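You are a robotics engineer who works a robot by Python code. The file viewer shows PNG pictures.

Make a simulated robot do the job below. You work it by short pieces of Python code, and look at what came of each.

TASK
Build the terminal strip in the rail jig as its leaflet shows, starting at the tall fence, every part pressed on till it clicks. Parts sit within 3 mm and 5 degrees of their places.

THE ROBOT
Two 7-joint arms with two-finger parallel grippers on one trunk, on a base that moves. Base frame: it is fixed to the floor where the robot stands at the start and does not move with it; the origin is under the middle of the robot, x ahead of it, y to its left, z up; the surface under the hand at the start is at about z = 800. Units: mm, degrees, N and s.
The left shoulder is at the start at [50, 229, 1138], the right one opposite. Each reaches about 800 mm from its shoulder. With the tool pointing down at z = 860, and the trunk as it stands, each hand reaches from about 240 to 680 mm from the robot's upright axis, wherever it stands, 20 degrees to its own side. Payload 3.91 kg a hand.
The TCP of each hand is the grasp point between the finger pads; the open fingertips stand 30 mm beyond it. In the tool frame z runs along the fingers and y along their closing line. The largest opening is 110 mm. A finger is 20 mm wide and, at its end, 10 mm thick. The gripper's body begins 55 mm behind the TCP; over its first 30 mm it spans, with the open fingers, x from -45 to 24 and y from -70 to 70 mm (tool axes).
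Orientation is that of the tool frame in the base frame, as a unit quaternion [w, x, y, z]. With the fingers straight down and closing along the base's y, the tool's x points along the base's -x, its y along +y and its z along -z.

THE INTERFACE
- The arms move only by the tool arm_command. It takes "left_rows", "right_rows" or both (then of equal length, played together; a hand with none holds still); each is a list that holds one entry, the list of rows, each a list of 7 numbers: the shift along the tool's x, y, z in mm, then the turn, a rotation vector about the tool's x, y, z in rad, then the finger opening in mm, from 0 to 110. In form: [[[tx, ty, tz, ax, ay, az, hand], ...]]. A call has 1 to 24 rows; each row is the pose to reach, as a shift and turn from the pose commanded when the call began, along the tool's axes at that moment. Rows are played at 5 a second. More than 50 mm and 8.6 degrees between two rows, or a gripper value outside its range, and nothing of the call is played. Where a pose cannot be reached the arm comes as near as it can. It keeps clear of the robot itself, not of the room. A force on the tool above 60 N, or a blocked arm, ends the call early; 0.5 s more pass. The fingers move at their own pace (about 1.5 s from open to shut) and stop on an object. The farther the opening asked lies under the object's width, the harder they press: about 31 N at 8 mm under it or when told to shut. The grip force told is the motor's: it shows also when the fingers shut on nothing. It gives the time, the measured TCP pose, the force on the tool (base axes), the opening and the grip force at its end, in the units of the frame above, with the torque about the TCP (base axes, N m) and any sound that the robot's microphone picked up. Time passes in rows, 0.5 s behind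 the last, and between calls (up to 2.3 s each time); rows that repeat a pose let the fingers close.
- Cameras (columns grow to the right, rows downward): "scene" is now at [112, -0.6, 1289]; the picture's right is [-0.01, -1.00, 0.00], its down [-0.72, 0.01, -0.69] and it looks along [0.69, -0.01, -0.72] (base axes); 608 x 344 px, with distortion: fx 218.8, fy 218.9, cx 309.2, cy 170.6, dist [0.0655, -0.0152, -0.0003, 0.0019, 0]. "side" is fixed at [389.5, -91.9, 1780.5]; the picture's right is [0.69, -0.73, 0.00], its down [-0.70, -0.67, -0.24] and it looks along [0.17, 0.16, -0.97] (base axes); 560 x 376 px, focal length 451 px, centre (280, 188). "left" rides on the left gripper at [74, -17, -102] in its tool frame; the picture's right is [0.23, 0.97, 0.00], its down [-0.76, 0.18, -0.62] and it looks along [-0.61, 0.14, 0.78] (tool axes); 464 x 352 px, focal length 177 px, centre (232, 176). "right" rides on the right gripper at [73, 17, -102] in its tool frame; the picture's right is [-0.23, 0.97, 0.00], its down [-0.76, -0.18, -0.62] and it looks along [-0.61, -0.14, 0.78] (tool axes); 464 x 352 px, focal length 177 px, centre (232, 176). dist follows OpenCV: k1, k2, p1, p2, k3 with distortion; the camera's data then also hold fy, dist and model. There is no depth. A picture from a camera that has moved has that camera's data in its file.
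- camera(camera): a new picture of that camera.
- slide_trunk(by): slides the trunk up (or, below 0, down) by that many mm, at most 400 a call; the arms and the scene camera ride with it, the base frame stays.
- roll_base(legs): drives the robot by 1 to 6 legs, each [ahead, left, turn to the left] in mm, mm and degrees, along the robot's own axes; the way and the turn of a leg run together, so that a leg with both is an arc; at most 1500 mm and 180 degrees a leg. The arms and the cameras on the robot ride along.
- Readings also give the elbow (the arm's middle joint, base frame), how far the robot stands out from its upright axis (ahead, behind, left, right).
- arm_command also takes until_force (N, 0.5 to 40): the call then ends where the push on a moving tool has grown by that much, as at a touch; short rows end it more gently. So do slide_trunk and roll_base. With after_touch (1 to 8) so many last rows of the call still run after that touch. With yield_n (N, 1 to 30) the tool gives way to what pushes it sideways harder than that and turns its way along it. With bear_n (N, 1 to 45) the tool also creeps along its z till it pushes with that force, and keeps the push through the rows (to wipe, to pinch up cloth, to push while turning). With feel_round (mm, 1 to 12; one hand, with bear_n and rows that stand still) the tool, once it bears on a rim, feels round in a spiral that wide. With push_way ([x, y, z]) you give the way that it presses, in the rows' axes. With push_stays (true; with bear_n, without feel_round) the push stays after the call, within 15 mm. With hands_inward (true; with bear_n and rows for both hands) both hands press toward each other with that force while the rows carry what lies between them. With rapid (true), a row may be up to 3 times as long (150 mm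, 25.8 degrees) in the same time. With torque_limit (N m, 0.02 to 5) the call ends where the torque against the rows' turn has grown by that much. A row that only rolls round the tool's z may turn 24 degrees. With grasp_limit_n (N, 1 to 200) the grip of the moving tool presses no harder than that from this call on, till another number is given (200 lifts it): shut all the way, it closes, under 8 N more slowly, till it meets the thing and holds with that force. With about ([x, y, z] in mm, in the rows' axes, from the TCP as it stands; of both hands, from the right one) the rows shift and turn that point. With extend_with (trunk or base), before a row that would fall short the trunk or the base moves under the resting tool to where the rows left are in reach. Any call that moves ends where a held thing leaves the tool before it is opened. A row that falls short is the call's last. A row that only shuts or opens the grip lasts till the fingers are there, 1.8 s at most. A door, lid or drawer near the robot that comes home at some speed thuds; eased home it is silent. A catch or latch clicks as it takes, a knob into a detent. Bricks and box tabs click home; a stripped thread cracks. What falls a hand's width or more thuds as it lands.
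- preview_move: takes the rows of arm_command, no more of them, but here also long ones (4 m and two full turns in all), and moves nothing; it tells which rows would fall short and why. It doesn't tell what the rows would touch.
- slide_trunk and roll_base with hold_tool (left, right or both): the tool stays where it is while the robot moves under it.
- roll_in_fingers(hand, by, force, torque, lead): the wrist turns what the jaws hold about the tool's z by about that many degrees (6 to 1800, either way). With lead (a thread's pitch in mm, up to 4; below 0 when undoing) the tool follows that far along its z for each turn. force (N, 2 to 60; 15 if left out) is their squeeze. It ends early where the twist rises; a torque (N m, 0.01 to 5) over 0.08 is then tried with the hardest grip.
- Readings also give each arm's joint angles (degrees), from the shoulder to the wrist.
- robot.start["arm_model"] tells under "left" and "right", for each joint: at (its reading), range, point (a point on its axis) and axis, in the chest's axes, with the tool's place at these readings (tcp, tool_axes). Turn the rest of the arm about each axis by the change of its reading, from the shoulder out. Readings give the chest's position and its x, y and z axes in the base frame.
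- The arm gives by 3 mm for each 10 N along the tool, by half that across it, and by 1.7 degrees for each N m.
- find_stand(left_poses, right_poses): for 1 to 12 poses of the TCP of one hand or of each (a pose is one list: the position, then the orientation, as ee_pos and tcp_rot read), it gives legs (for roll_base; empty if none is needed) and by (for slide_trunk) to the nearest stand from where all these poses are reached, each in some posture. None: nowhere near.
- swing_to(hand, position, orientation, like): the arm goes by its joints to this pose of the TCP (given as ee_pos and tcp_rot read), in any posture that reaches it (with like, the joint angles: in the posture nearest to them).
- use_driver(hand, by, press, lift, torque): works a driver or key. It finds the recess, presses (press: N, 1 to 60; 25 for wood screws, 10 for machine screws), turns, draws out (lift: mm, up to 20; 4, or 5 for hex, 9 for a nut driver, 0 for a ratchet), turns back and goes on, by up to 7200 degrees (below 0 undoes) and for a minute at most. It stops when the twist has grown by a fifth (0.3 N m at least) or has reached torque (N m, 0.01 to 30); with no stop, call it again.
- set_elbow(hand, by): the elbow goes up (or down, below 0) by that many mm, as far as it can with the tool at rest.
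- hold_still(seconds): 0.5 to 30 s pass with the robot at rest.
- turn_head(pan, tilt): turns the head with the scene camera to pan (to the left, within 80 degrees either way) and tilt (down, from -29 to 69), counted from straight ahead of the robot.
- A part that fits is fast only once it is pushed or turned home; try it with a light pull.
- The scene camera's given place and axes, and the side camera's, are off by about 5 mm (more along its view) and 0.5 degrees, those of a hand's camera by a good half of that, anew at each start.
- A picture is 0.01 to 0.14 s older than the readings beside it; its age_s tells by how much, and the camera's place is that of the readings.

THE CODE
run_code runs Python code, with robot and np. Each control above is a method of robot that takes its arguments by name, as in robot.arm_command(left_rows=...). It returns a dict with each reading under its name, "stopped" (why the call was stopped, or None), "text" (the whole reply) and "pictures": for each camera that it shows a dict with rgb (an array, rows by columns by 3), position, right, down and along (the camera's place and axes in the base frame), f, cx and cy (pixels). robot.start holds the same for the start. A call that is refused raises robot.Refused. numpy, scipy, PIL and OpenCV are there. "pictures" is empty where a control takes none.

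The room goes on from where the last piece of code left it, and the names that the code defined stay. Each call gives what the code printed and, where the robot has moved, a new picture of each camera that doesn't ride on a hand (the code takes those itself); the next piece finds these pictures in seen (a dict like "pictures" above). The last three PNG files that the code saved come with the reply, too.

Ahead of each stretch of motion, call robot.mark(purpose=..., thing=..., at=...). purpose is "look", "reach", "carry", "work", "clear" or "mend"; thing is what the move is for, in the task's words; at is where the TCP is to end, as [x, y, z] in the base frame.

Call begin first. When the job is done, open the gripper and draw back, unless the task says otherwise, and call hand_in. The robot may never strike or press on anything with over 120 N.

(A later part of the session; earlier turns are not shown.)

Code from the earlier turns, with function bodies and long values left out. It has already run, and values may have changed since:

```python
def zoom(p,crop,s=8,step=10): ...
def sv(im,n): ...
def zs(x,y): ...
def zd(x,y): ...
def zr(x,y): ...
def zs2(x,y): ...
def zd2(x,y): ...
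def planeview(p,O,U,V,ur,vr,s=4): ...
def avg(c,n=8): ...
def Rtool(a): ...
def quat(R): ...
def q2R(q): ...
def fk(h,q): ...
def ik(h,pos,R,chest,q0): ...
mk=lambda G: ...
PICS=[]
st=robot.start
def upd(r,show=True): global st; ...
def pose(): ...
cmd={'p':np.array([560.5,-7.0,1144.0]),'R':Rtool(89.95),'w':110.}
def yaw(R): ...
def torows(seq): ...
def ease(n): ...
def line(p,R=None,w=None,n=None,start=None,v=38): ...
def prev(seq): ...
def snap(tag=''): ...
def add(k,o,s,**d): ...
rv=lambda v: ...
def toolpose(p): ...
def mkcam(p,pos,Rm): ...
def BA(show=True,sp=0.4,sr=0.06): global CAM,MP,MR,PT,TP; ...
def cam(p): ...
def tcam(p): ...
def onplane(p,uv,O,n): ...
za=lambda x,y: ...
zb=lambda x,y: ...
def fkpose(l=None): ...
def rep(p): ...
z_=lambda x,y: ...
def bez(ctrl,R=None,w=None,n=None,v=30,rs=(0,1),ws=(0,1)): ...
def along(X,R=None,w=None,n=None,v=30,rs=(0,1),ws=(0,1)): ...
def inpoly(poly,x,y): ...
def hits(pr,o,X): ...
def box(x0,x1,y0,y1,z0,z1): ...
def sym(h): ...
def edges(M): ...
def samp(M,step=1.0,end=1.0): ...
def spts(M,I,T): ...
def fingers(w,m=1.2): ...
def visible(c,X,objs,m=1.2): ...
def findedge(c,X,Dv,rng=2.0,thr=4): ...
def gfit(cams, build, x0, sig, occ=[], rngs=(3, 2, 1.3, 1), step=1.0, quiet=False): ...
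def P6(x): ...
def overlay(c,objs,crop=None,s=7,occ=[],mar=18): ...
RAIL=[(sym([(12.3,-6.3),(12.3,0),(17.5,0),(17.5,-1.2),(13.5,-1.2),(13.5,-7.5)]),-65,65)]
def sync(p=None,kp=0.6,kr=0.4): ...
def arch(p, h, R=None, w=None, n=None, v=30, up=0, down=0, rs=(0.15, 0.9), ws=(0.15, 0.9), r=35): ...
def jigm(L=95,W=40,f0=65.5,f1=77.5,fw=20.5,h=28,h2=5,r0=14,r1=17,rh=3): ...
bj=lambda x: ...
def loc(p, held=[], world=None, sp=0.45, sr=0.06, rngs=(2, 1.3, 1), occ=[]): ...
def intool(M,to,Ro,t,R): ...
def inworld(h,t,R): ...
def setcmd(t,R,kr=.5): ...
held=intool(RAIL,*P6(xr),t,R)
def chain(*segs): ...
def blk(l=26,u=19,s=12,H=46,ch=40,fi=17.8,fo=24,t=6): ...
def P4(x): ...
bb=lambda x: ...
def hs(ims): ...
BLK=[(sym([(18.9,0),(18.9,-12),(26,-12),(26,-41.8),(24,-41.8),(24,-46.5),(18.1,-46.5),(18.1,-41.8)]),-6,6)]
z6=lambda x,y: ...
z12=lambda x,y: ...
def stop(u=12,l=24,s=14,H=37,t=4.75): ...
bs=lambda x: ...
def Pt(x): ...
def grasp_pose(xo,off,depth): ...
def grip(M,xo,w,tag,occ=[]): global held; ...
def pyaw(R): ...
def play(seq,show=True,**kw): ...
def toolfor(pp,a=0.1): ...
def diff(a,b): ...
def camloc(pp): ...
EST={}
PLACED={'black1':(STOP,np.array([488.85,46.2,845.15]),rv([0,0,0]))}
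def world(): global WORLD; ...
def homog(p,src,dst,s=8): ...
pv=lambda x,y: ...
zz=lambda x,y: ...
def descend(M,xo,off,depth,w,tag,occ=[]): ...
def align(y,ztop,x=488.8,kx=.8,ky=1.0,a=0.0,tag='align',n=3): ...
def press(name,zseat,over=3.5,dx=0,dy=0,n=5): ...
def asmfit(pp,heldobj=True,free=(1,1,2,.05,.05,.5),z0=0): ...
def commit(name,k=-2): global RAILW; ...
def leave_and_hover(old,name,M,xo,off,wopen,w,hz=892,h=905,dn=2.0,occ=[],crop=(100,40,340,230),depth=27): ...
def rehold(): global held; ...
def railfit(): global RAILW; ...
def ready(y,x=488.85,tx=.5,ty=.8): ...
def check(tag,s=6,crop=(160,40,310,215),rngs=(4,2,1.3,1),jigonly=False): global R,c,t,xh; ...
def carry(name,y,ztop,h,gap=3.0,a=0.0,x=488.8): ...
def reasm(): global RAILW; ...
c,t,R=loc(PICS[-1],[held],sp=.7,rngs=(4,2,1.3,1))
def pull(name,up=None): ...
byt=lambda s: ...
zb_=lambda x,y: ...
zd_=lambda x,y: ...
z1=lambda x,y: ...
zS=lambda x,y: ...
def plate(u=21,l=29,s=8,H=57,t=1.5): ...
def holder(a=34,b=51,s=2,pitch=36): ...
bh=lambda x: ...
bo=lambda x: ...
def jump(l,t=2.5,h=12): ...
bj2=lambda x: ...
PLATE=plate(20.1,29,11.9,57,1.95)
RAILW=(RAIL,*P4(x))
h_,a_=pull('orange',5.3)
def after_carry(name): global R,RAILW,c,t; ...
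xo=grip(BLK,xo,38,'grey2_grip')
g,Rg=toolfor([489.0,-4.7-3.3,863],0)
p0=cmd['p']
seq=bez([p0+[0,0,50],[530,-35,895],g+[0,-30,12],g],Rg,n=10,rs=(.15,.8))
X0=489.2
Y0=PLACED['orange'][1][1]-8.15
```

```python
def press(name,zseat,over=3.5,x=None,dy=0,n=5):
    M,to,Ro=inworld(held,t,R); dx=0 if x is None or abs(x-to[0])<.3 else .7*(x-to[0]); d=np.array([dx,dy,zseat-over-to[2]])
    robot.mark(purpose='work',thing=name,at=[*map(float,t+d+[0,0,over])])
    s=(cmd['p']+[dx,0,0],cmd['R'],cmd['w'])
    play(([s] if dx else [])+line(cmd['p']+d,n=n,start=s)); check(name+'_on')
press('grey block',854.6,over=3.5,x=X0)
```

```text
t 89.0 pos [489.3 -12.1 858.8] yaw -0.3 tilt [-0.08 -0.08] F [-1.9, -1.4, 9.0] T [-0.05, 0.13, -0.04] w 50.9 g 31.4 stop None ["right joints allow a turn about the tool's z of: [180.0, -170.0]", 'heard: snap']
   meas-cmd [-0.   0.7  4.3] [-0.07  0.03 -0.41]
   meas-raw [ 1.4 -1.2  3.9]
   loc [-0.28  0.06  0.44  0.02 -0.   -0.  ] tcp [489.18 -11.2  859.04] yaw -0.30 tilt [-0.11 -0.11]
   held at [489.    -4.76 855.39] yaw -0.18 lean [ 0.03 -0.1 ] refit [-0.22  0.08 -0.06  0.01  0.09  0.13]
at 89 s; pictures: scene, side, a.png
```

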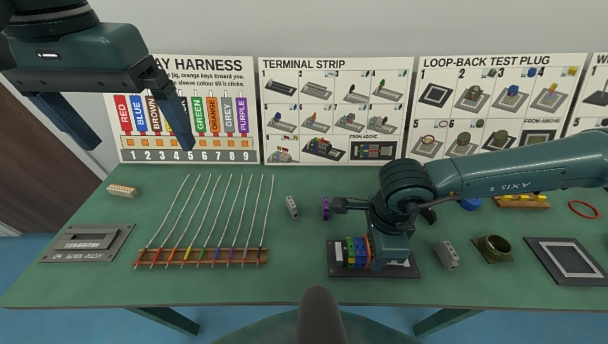

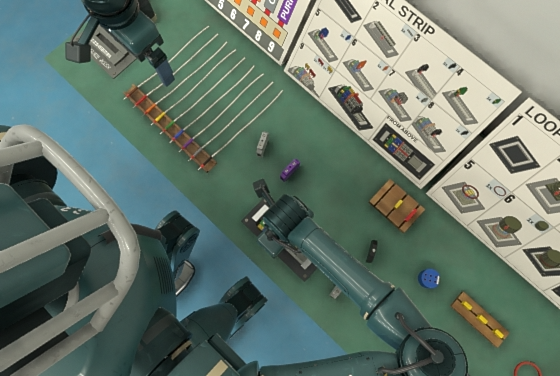

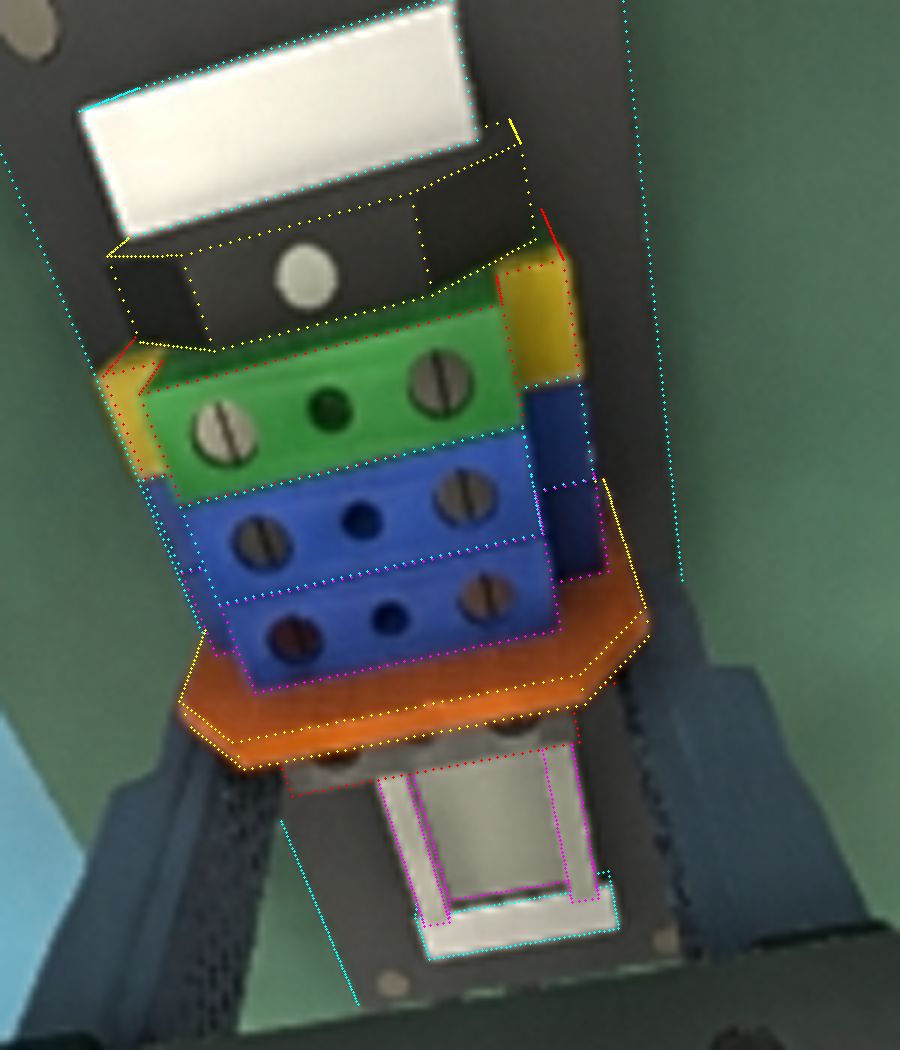

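```python
h_,a_=pull('grey2')
assert .4<h_<2.3 and a_>.5*h_
commit('greyA'); sync(kp=.4)
xo=leave_and_hover('grey block','grey block',BLK,EST['grey1'],5.8,61,66,h=925,dn=h_+.9)
```

```text
loc [-0.26  0.12  0.39  0.    0.   -0.  ] tcp [489.2  -11.15 858.99] yaw -0.30 tilt [-0.12 -0.12]
t 89.7 pos [490.3 -12.1 858.9] yaw -0.2 tilt [-0.24  0.24] F [-1.3, 1.6, -2.9] T [0.07, 0.05, 0.09] w 50.9 g 31.4 stop None ["right joints allow a turn about the tool's z of: [180.0, -170.0]"]
   meas-cmd [ 1.   0.7 -0.9] [ 0.25  0.19 -0.33]
   meas-raw [ 2.4 -1.2 -1.4]
   loc [-0.07 -0.1   0.68 -0.    0.   -0.  ] tcp [489.41 -11.5  859.66] yaw -0.26 tilt [-0.23  0.23]
   held at [489.22  -5.03 856.05] yaw -0.14 lean [ 0.15 -0.45] refit [-0.25 -0.04 -0.24  0.09  0.15  0.13]
   hand rose 0.67 assembly [ 0.08  0.21  0.2  -0.02  0.01 -0.02] [ 0.22 -0.15  1.06  0.01  0.03  0.11]
{'black1': array([489.31,  46.5 , 845.16]), 'green': array([489.35,  35.36, 854.09]), 'blue1': array([489.15,  23.42, 854.53]), 'blue2': array([489.28,  11.29, 854.83]), 'orange': array([489.25,   3.22, 865.18]), 'greyA': array([489.02,  -4.7 , 855.33])}
t 90.8 pos [488.3 -12.8 859.4] yaw -0.2 tilt [-0.08  0.24] F [0.2, -0.2, -0.1] T [-0.01, 0.01, 0.02] w 61.0 g 0.0 stop None ["right joints allow a turn about the tool's z of: [180.0, -170.0]"]
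   meas-cmd [-1.1 -0.5  1.5] [ 0.16 -0.04 -0.2 ]
   meas-raw [ 0.4 -1.9  0.7]
t 93.8 pos [607.9 160.3 890.6] yaw 25.4 tilt [-0.06 -0.1 ] F [-0.1, -0.3, 0.6] T [-0.01, -0.04, 0.01] w 67.1 g 0.1 stop None ["right joints allow a turn about the tool's z of: [210.0, -130.0]"]
   meas-cmd [ 0.6  0.3 -1.4] [-0.1   0.06 -0.02]
   meas-raw [ 1.8 -0.8 -2.2]
   fit n 252 med px 0.12 sd [0.06 0.12 0.26 0.23]
   part [606.17 165.14 845.77  25.39]
at 94 s; pictures: scene, side, b.png, a.png
```

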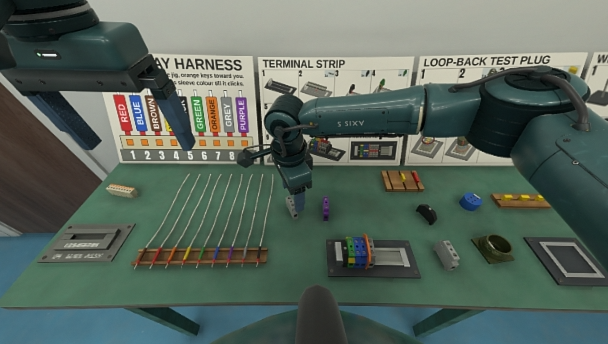

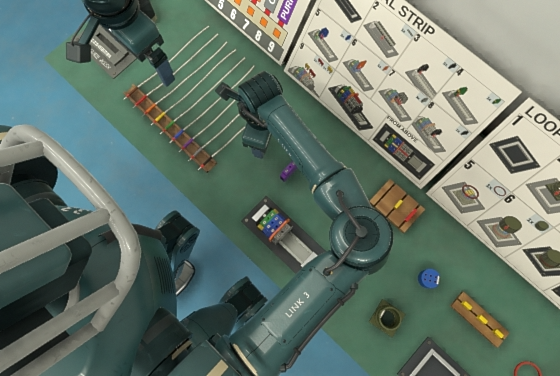

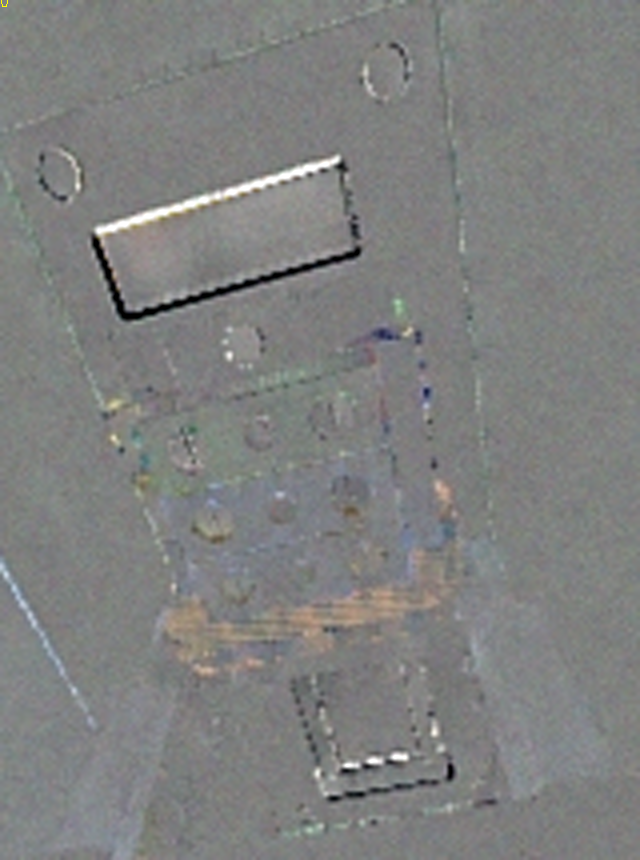

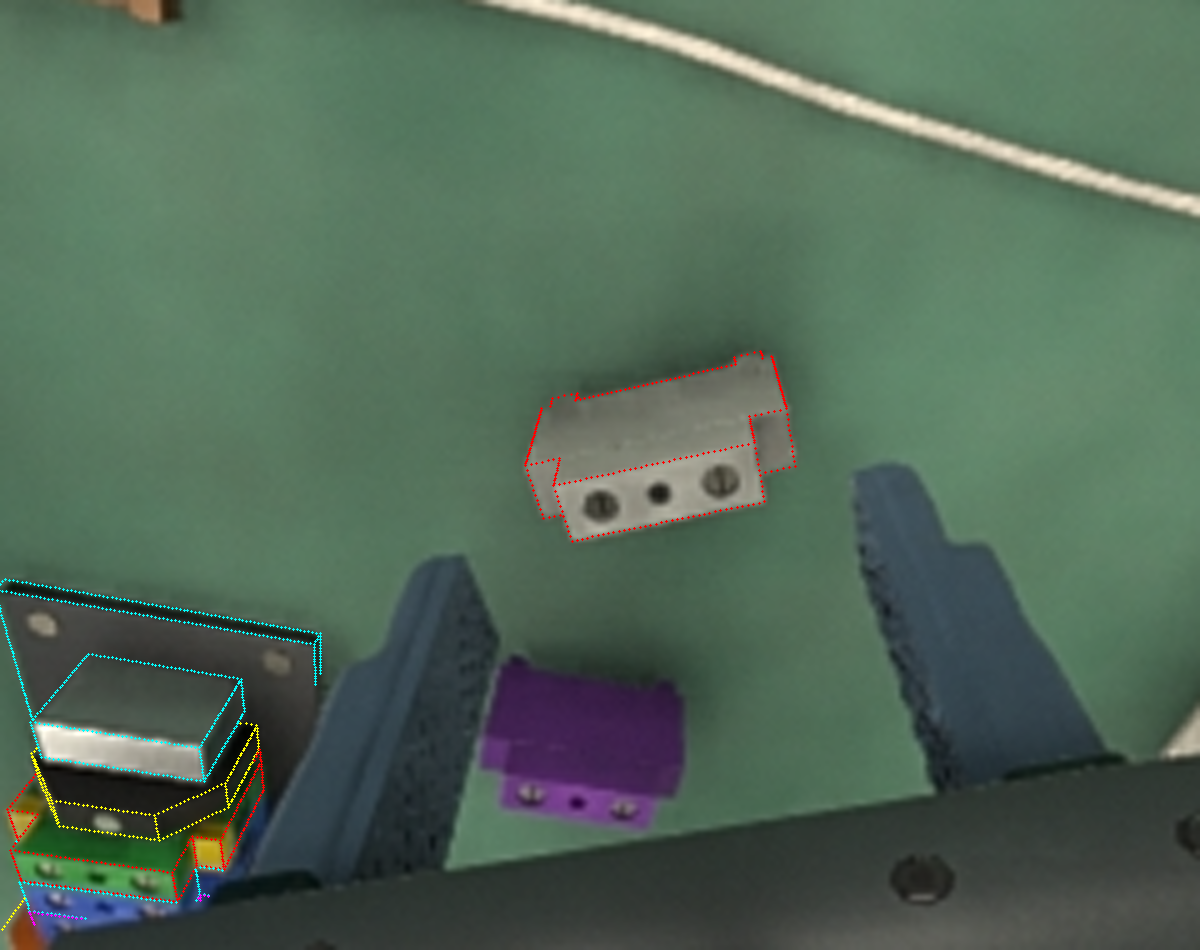

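```python
xo=descend(BLK,xo,5.8,27,61,'grey1_down')
xo=grip(BLK,xo,38,'grey1_grip'); assert 48<st['right_grip_width']<54
sync(kp=.5,kr=.3); g,Rg=toolfor([489.0,-17.2-3.3,863],-.1)
robot.mark(purpose='carry',thing='grey block',at=[489,-23,857.5])
play(arch(g,940,Rg,up=50,down=55,v=26))
after_carry('grey1')
```

```text
t 95.2 pos [609.7 159.9 850.7] yaw 25.4 tilt [-0.16 -0.04] F [0.3, 0.1, 0.7] T [0.02, 0.04, -0.01] w 60.9 g 0.1 stop None ["right joints allow a turn about the tool's z of: [210.0, -130.0]"]
   meas-cmd [ 1.  -0.   1.9] [-0.04  0.16  0.03]
   meas-raw [ 2.5 -0.7  0.2]
   fit n 250 med px 0.12 sd [0.05 0.11 0.18 0.22]
   part [606.67 165.44 846.41  25.47] in tool [6.14 0.27 4.03] dyaw -0.00
   edge support 1.00
t 95.8 pos [609.8 159.9 850.8] yaw 25.4 tilt [-0.1   0.06] F [0.1, -1.5, -0.2] T [0.03, -0.02, -0.01] w 50.8 g 30.8 stop None ['right_mean force: [0.15, 0.26, 0.12]', "right joints allow a turn about the tool's z of: [210.0, -130.0]"]
   meas-cmd [ 1.1 -0.   2. ] [0.06 0.1  0.03]
   meas-raw [ 2.6 -0.7  0.3]
   fit n 230 med px 0.12 sd [0.05 0.12 0.2  0.24]
   part [606.3  165.44 846.7   25.47] in tool [ 6.36 -0.19  3.86] dyaw -0.01
t 99.0 pos [488.5 -25.9 865.3] yaw -0.1 tilt [0.24 0.08] F [-0.5, -0.4, 0.3] T [-0.03, -0.01, 0.01] w 50.8 g 30.6 stop None ["right joints allow a turn about the tool's z of: [180.0, -170.0]"]
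   meas-cmd [-0.7  1.  -1.6] [ 0.08 -0.24  0.02]
   meas-raw [ 1.7 -0.2 -2.1]
   loc [-0.11  0.15  0.79 -0.    0.   -0.  ] tcp [488.27 -25.49 866.31] yaw -0.07 tilt [ 0.19 -0.  ]
   held at [488.1  -19.14 862.45] yaw -0.08 lean [-0.34  0.02] refit [ 0.07  0.03  0.05  0.05  0.87 -0.55]
   rehold [ 0.01 -0.    0.    0.    0.   -0.08]
   assembly [-0.01  0.14  0.31  0.12  0.03  0.34]
   {'black1': array([489.13,  46.59, 845.16]), 'green': array([489.22,  35.45, 854.1 ]), 'blue1': array([489.09,  23.51, 854.54]), 'blue2': array([489.28,  11.37, 854.83]), 'orange': array([489.29,   3.31, 865.18]), 'greyA': array([489.1 ,  -4.62, 855.33])}
   fit n 190 med px 0.11 sd [0.14 0.04 0.05 0.13]
   rail [489.   -12.5  813.05   0.09]
at 99 s; pictures: scene, side, b.png, a.png
```

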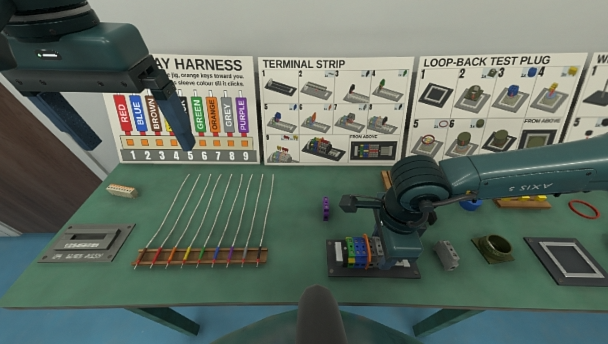

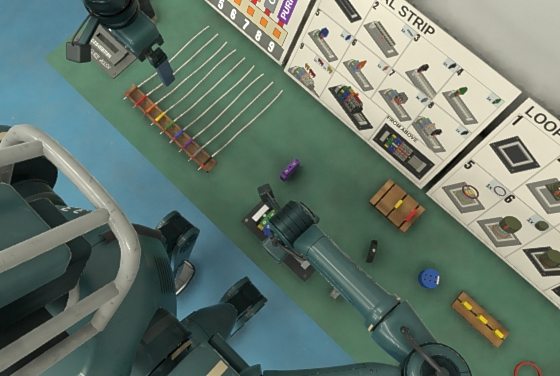

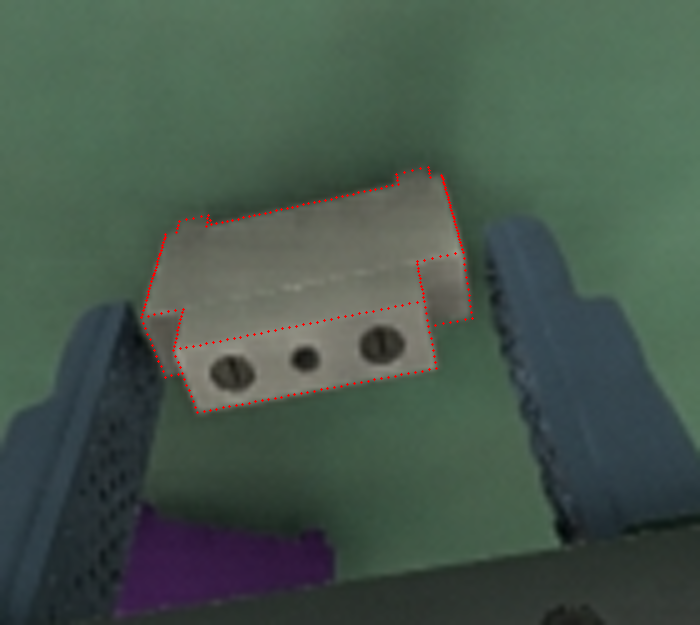

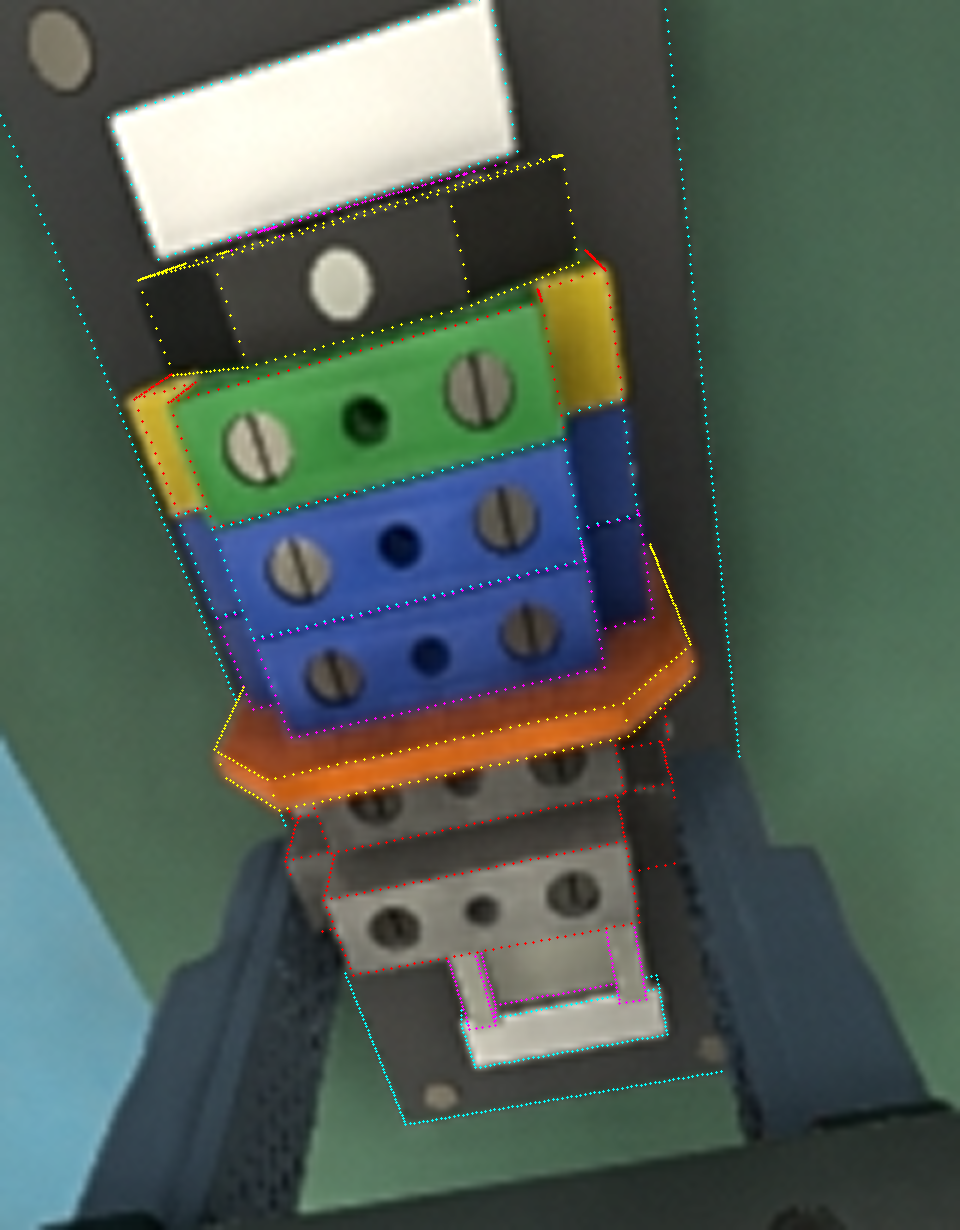

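```python
X0=489.05; Y0=PLACED['greyA'][1][1]-12.2; print(X0,Y0)
align(Y0-.3,861.3,x=X0,a=0,n=2); ready(Y0,X0,tx=1.0,ty=.9)
press('grey block',855,over=3.6,x=X0)
```

```text
489.05 -16.81855057227432
t 99.6 pos [488.7 -25.8 866.2] yaw -0.1 tilt [0.24 0.08] F [0.7, -0.8, -1.2] T [0.01, -0.04, 0.0] w 50.8 g 30.7 stop None ["right joints allow a turn about the tool's z of: [180.0, -170.0]"]
   meas-cmd [-1.2 -1.   0.5] [ 0.08 -0.34 -0.02]
   meas-raw [ 1.1 -2.1 -0.1]
   loc [ 0.55  1.33  0.34  0.   -0.01 -0.  ] tcp [489.28 -24.64 866.42] yaw -0.09 tilt [0.21 0.07]
   held at [489.12 -18.28 862.56] yaw -0.17 lean [-0.36 -0.05] refit [ 0.11  0.15  0.24  0.07  0.55 -0.24]
Traceback (most recent call last):
  File "code62", line 3, in <module>
    align(Y0-.3,861.3,x=X0,a=0,n=2); ready(Y0,X0,tx=1.0,ty=.9)
                                     ~~~~~^^^^^^^^^^^^^^^^^^^^
  File "code46", line 11, in ready
    to=inworld(held,t,R)[1]; F=st['right_contact_force']; assert abs(to[0]-x)<tx and abs(to[1]-y)<ty and abs(F[2])<3 and abs(F[1])<5,(to,F)
                                                                 ^^^^^^^^^^^^^^^^^^^^^^^^^^^^^^^^^^^^^^^^^^^^^^^^^^^^^^^^^^^^^^^^^^^
AssertionError: (array([489.12406981, -18.28146525, 862.5629056 ]), [0.7, -0.8, -1.2])
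at 100 s; pictures: scene, side, a.png
```

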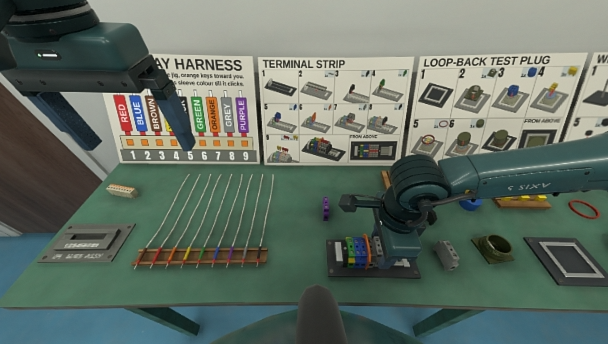

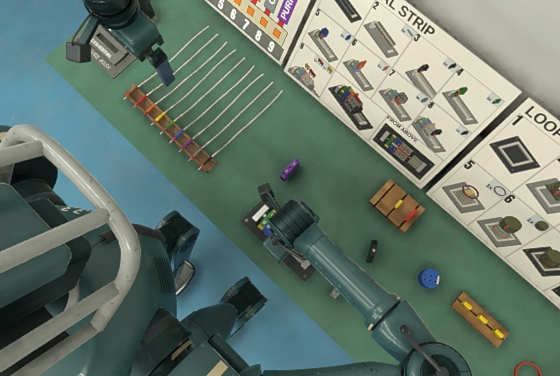

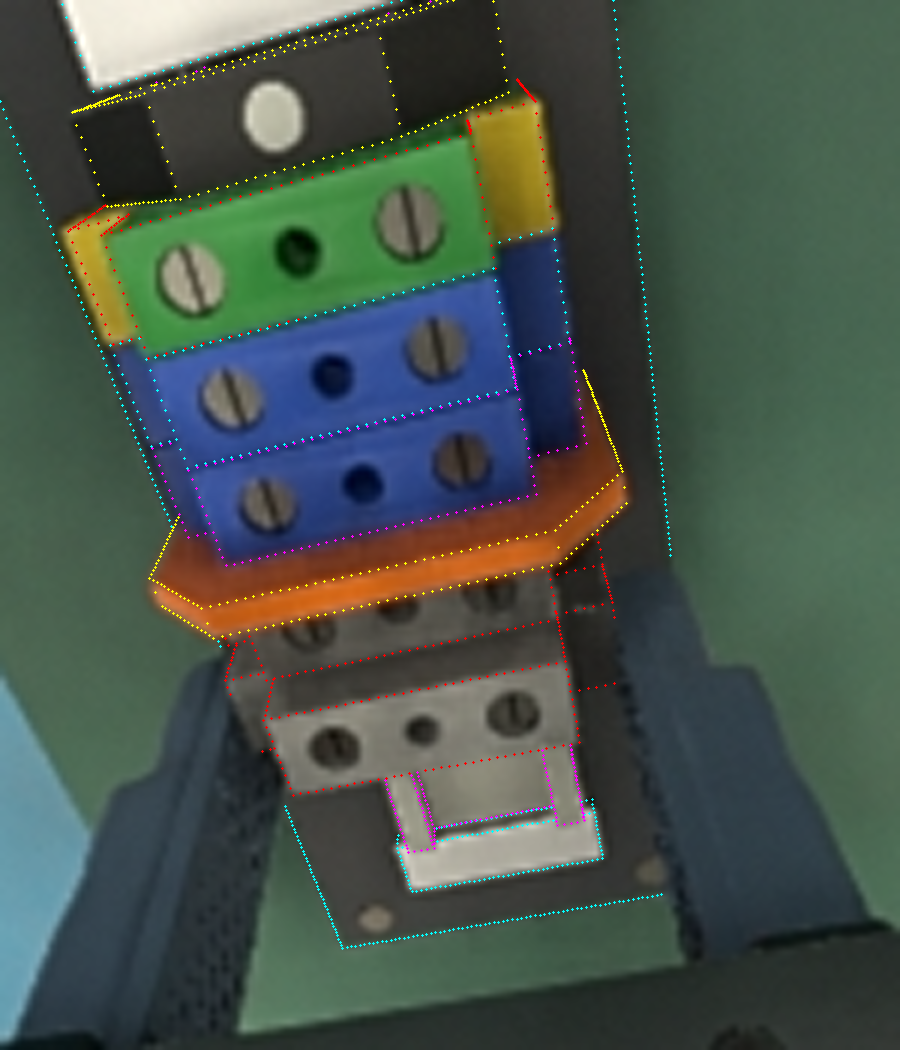

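```python
def press(name,zseat,over=3.5,x=None,y=None,n=5):
    M,to,Ro=inworld(held,t,R); dx=0 if x is None or abs(x-to[0])<.3 else .7*(x-to[0]); dy=0 if y is None or abs(y-to[1])<.4 else .8*(y-to[1])
    d=np.array([dx,dy,zseat-over-to[2]])
    robot.mark(purpose='work',thing=name,at=[*map(float,t+d+[0,0,over])])
    s=(cmd['p']+[dx,dy,min(0,zseat+6.3-to[2])],cmd['R'],cmd['w'])
    play(([s]+line(cmd['p']+d,n=n,start=s)) if dx or dy else line(cmd['p']+d,n=n)); check(name+'_on')
press('grey block',855,over=3.2,x=X0,y=Y0)
```

```text
t 101.0 pos [489.8 -25.  858.7] yaw -0.1 tilt [0.08 0.08] F [-1.4, 0.7, 9.5] T [-0.12, 0.17, -0.03] w 50.8 g 31.4 stop None ["right joints allow a turn about the tool's z of: [180.0, -170.0]", 'heard: snap']
   meas-cmd [-0.1 -1.3  3.7] [ 0.08 -0.18 -0.02]
   meas-raw [ 2.2 -2.5  3.2]
   loc [-0.15  1.34  0.35  0.    0.   -0.01] tcp [489.29 -23.27 859.  ] yaw -0.03 tilt [0.11 0.05]
   held at [489.12 -16.91 855.15] yaw -0.11 lean [-0.26 -0.03] refit [ 0.08 -0.17  0.09  1.62  0.35 -0.17]
at 101 s; pictures: scene, side, a.png
```

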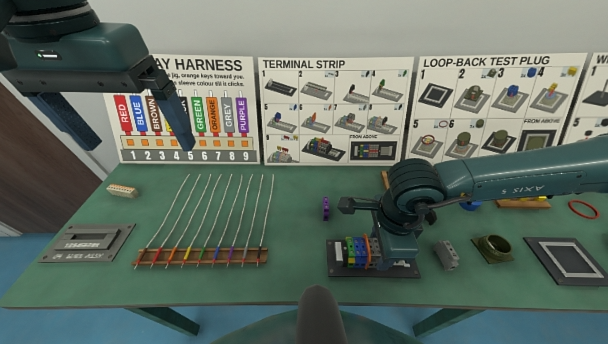

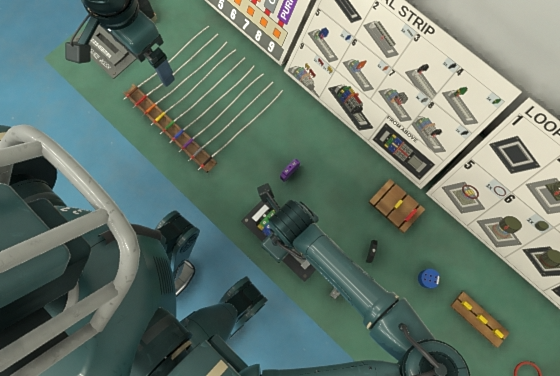

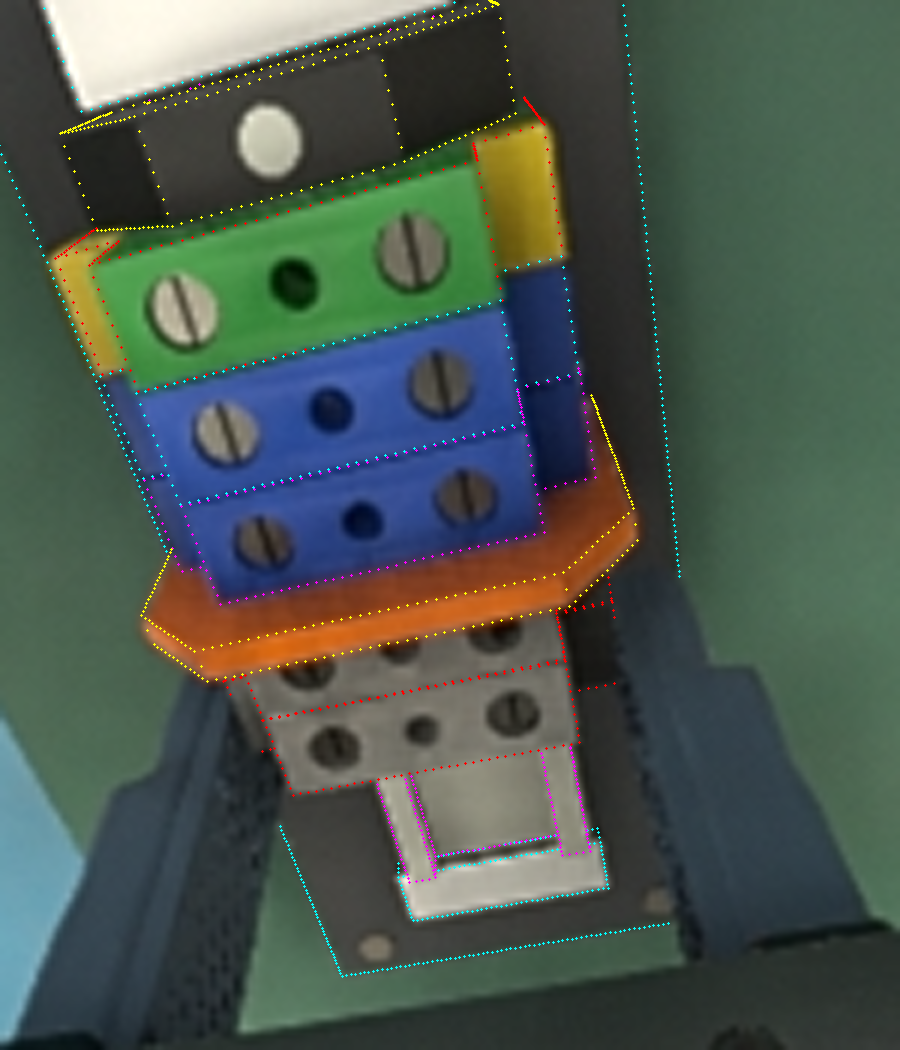

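```python
h_,a_=pull('grey1',5.8)
assert .4<h_<2.3 and a_>.5*h_
commit('greyB'); sync(kp=.4)
xo=leave_and_hover('grey block','grey block',BLK,EST['grey3'],5.8,61,66,h=903,dn=h_+1.0)
```

```text
loc [-0.11  1.27  0.42  0.01  0.   -0.  ] tcp [489.32 -23.34 859.07] yaw -0.02 tilt [0.11 0.05]
t 101.6 pos [489.8 -25.  858.9] yaw -0.1 tilt [0.08 0.08] F [-0.1, 2.5, -1.9] T [0.05, 0.03, -0.02] w 50.8 g 30.9 stop None ["right joints allow a turn about the tool's z of: [180.0, -170.0]"]
   meas-cmd [-0.1 -1.3 -1.9] [ 0.08 -0.18 -0.02]
   meas-raw [ 2.2 -2.5 -2.4]
   loc [-0.1   1.31  0.41  0.01  0.   -0.  ] tcp [489.33 -23.37 859.25] yaw -0.03 tilt [0.1  0.08]
   held at [489.16 -17.01 855.4 ] yaw -0.11 lean [-0.25 -0.06] refit [ 0.08 -0.16  0.12  1.52  0.34 -0.15]
   hand rose 0.17 assembly [ 0.03 -0.11  0.1  -0.07 -0.02  0.14] [ 0.02 -0.14  0.29 -0.05 -0.02  0.15]
Traceback (most recent call last):
  File "code64", line 3, in <module>
    assert .4<h_<2.3 and a_>.5*h_
           ^^^^^^^^^^^^^^^^^^^^^^
AssertionError
at 102 s; pictures: scene, side, a.png, b.png
```

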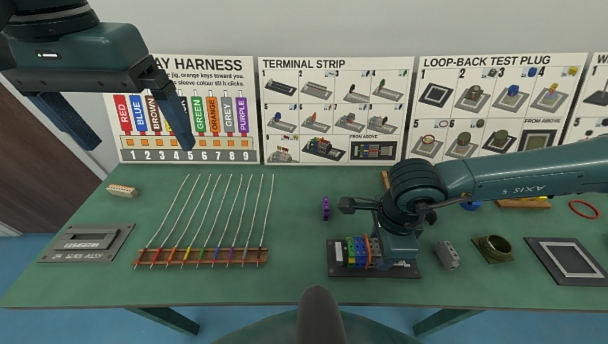

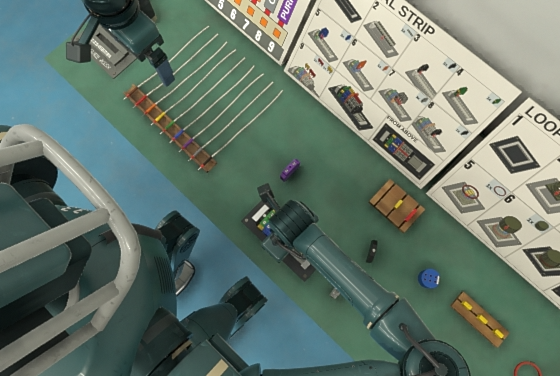

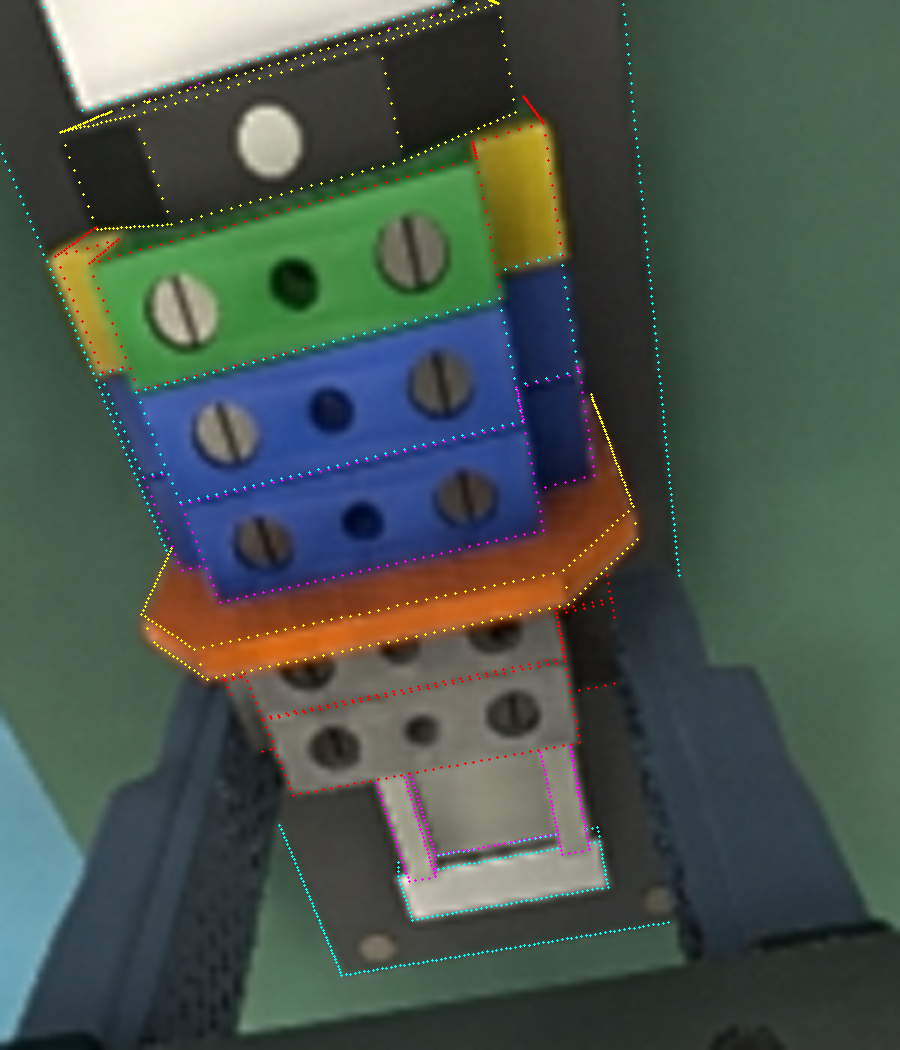

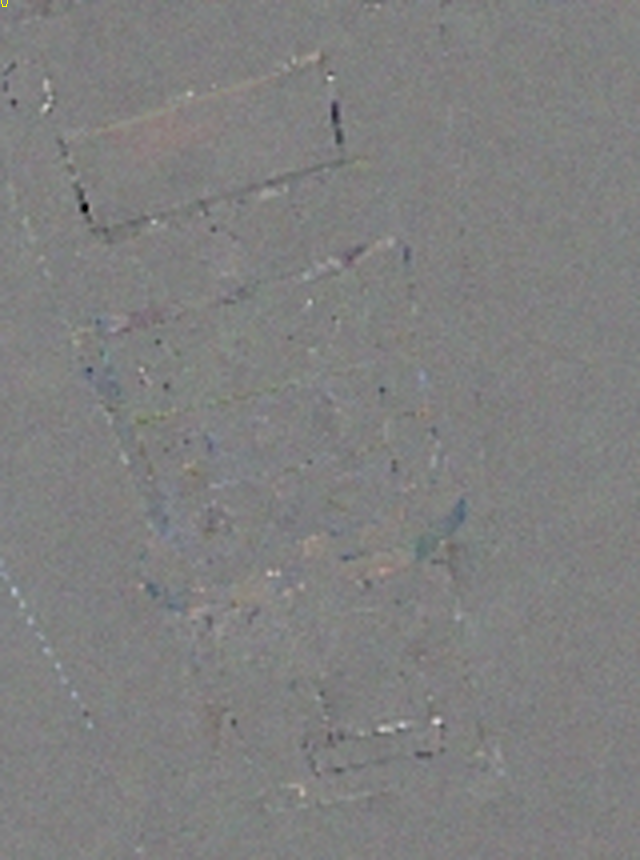

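```python
commit('greyB'); sync(kp=.4)
xo=leave_and_hover('grey block','grey block',BLK,EST['grey3'],5.8,61,66,h=903,dn=0)
```

```text
{'black1': array([489.08,  46.45, 845.16]), 'green': array([489.2 ,  35.31, 854.1 ]), 'blue1': array([489.1 ,  23.37, 854.54]), 'blue2': array([489.32,  11.23, 854.84]), 'orange': array([489.35,   3.17, 865.18]), 'greyA': array([489.18,  -4.76, 855.34]), 'greyB': array([489.16, -16.98, 855.22])}
t 102.2 pos [488.6 -25.6 860.4] yaw -0.0 tilt [0.16 0.32] F [-0.5, 0.0, -0.2] T [-0.02, 0.0, 0.01] w 60.5 g 0.0 stop None ['right_mean force: [0.02, 1.02, -0.98]', "right joints allow a turn about the tool's z of: [180.0, -170.0]"]
   meas-cmd [-1.1 -1.5  0.4] [ 0.3  -0.18  0.05]
   meas-raw [ 1.  -3.1 -0.9]
t 104.4 pos [ 491.3 -174.5  892.6] yaw 6.6 tilt [0.14 0.33] F [-0.5, 0.1, -0.2] T [0.01, -0.03, 0.02] w 63.8 g 0.0 stop None ["right joints allow a turn about the tool's z of: [210.0, -130.0]"]
   meas-cmd [ 0.2 -1.6  0.6] [ 0.33 -0.14 -0.12]
   meas-raw [ 2.9 -3.2 -0.9]
   fit n 252 med px 0.12 sd [0.05 0.12 0.26 0.22]
   part [ 490.56 -166.87  846.      7.09]
at 104 s; pictures: scene, side, a.png
```

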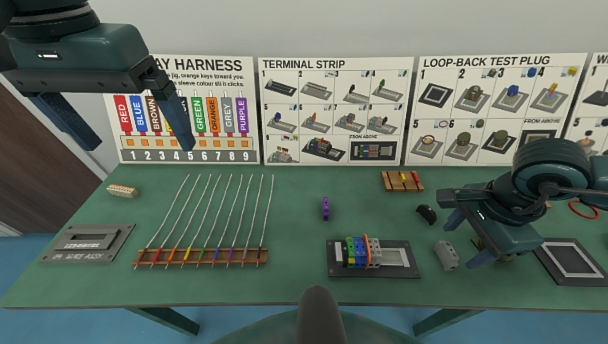

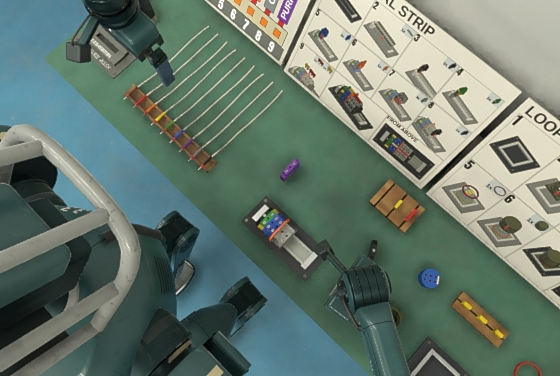

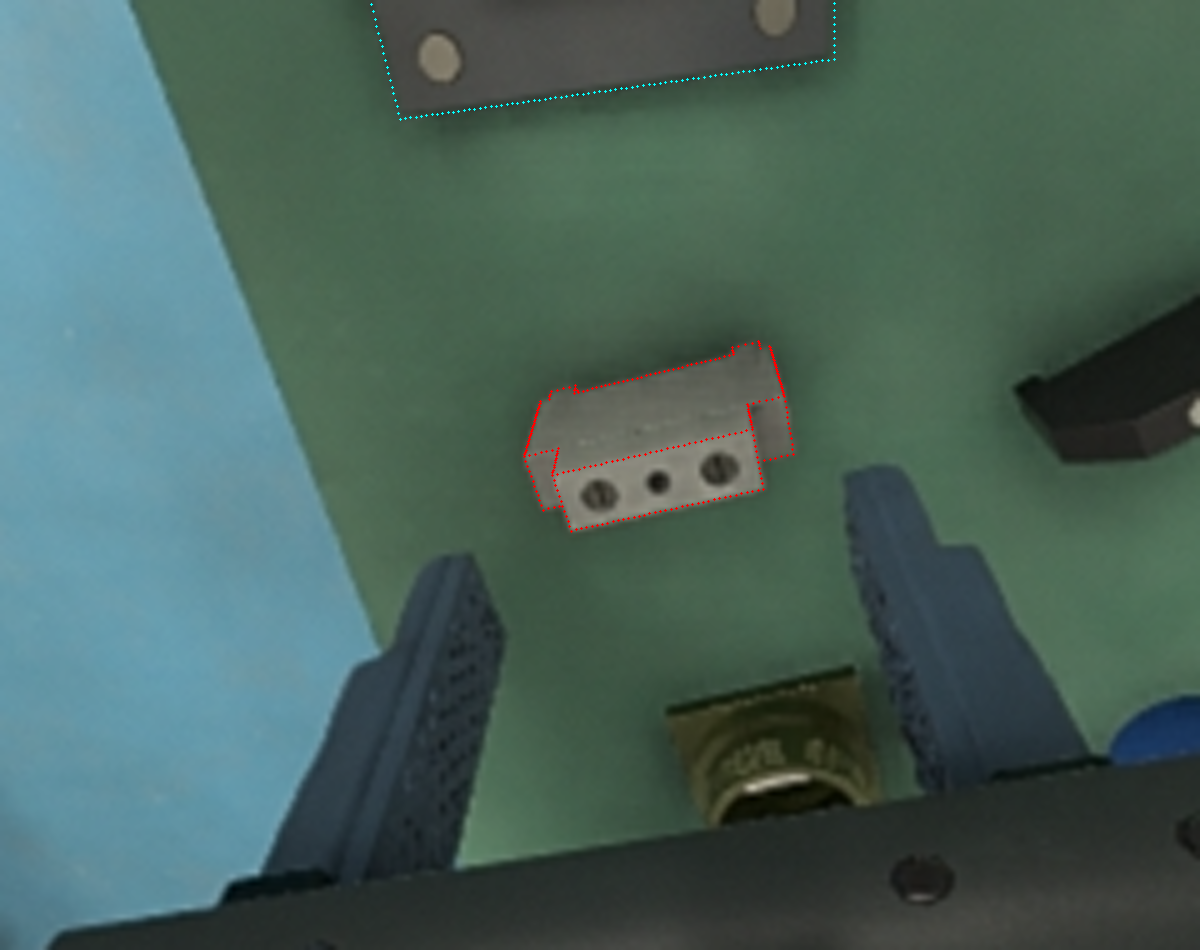

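```python
xo=descend(BLK,xo,5.8,27,60,'grey3_down')
xo=grip(BLK,xo,38,'grey3_grip'); assert 48<st['right_grip_width']<54
sync(kp=.5,kr=.3); g,Rg=toolfor([489.1,-29.2-3.5,864],0); p0=cmd['p']
robot.mark(purpose='carry',thing='grey block',at=[489,-35,858])
play(bez([p0+[0,0,50],g+[0,-45,25],g],Rg,n=9,rs=(.15,.8)))
after_carry('grey3')
```

```text
t 105.7 pos [ 490.4 -171.1  848.5] yaw 7.1 tilt [ 0.18 -0.31] F [0.0, 0.3, -0.1] T [-0.03, 0.01, 0.01] w 60.8 g 0.0 stop None ["right joints allow a turn about the tool's z of: [210.0, -130.0]"]
   meas-cmd [-0.9  1.5 -0.5] [-0.31 -0.18 -0.04]
   meas-raw [ 1.5 -0.4 -2. ]
   fit n 253 med px 0.13 sd [0.05 0.12 0.19 0.24]
   part [ 490.96 -166.95  845.08    7.12] in tool [4.52 0.89 2.95] dyaw 0.04
   edge support 0.99
t 106.3 pos [ 490.6 -171.1  848.5] yaw 7.1 tilt [ 0.18 -0.31] F [-0.4, 0.5, 0.1] T [0.0, 0.0, -0.01] w 50.9 g 30.8 stop None ['right_mean force: [0.55, 0.31, 0.49]', "right joints allow a turn about the tool's z of: [210.0, -130.0]"]
   meas-cmd [-0.7  1.5 -0.5] [-0.31 -0.18 -0.04]
   meas-raw [ 1.7 -0.4 -2. ]
   fit n 195 med px 0.12 sd [0.06 0.14 0.22 0.23]
   part [ 490.08 -167.35  844.85    7.12] in tool [ 4.26 -0.23  3.18] dyaw 0.05
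t 108.6 pos [488.1 -35.4 868.1] yaw 0.2 tilt [-0.16 -0.  ] F [0.1, -0.6, -0.9] T [0.03, 0.0, 0.04] w 50.9 g 30.8 stop None ["right joints allow a turn about the tool's z of: [180.0, -170.0]"]
   meas-cmd [-1.2  1.6  0.9] [0.   0.16 0.16]
   meas-raw [ 0.7  0.1 -0.9]
   loc [-0.02  0.08  0.57  0.    0.   -0.  ] tcp [488.29 -34.98 868.65] yaw 0.21 tilt [-0.14 -0.09]
   held at [488.04 -30.73 865.46] yaw 0.26 lean [ 0.24 -0.25] refit [ 0.07  0.02  0.16 -0.56 -0.31 -0.07]
   rehold [ 0.08 -0.05  0.   -0.   -0.   -0.15]
   assembly [ 0.2   0.26  0.83 -0.03  0.01 -0.08]
   {'black1': array([489.2 ,  46.5 , 845.16]), 'green': array([489.32,  35.36, 854.1 ]), 'blue1': array([489.21,  23.41, 854.54]), 'blue2': array([489.42,  11.28, 854.84]), 'orange': array([489.45,   3.22, 865.18]), 'greyA': array([489.27,  -4.71, 855.34]), 'greyB': array([489.24, -16.94, 855.22])}
   fit n 23 med px 0.14 sd [0.48 0.29 0.05 0.41]
   rail [489.12 -13.3  813.05   0.22]
at 109 s; pictures: scene, side, b.png, a.png
```

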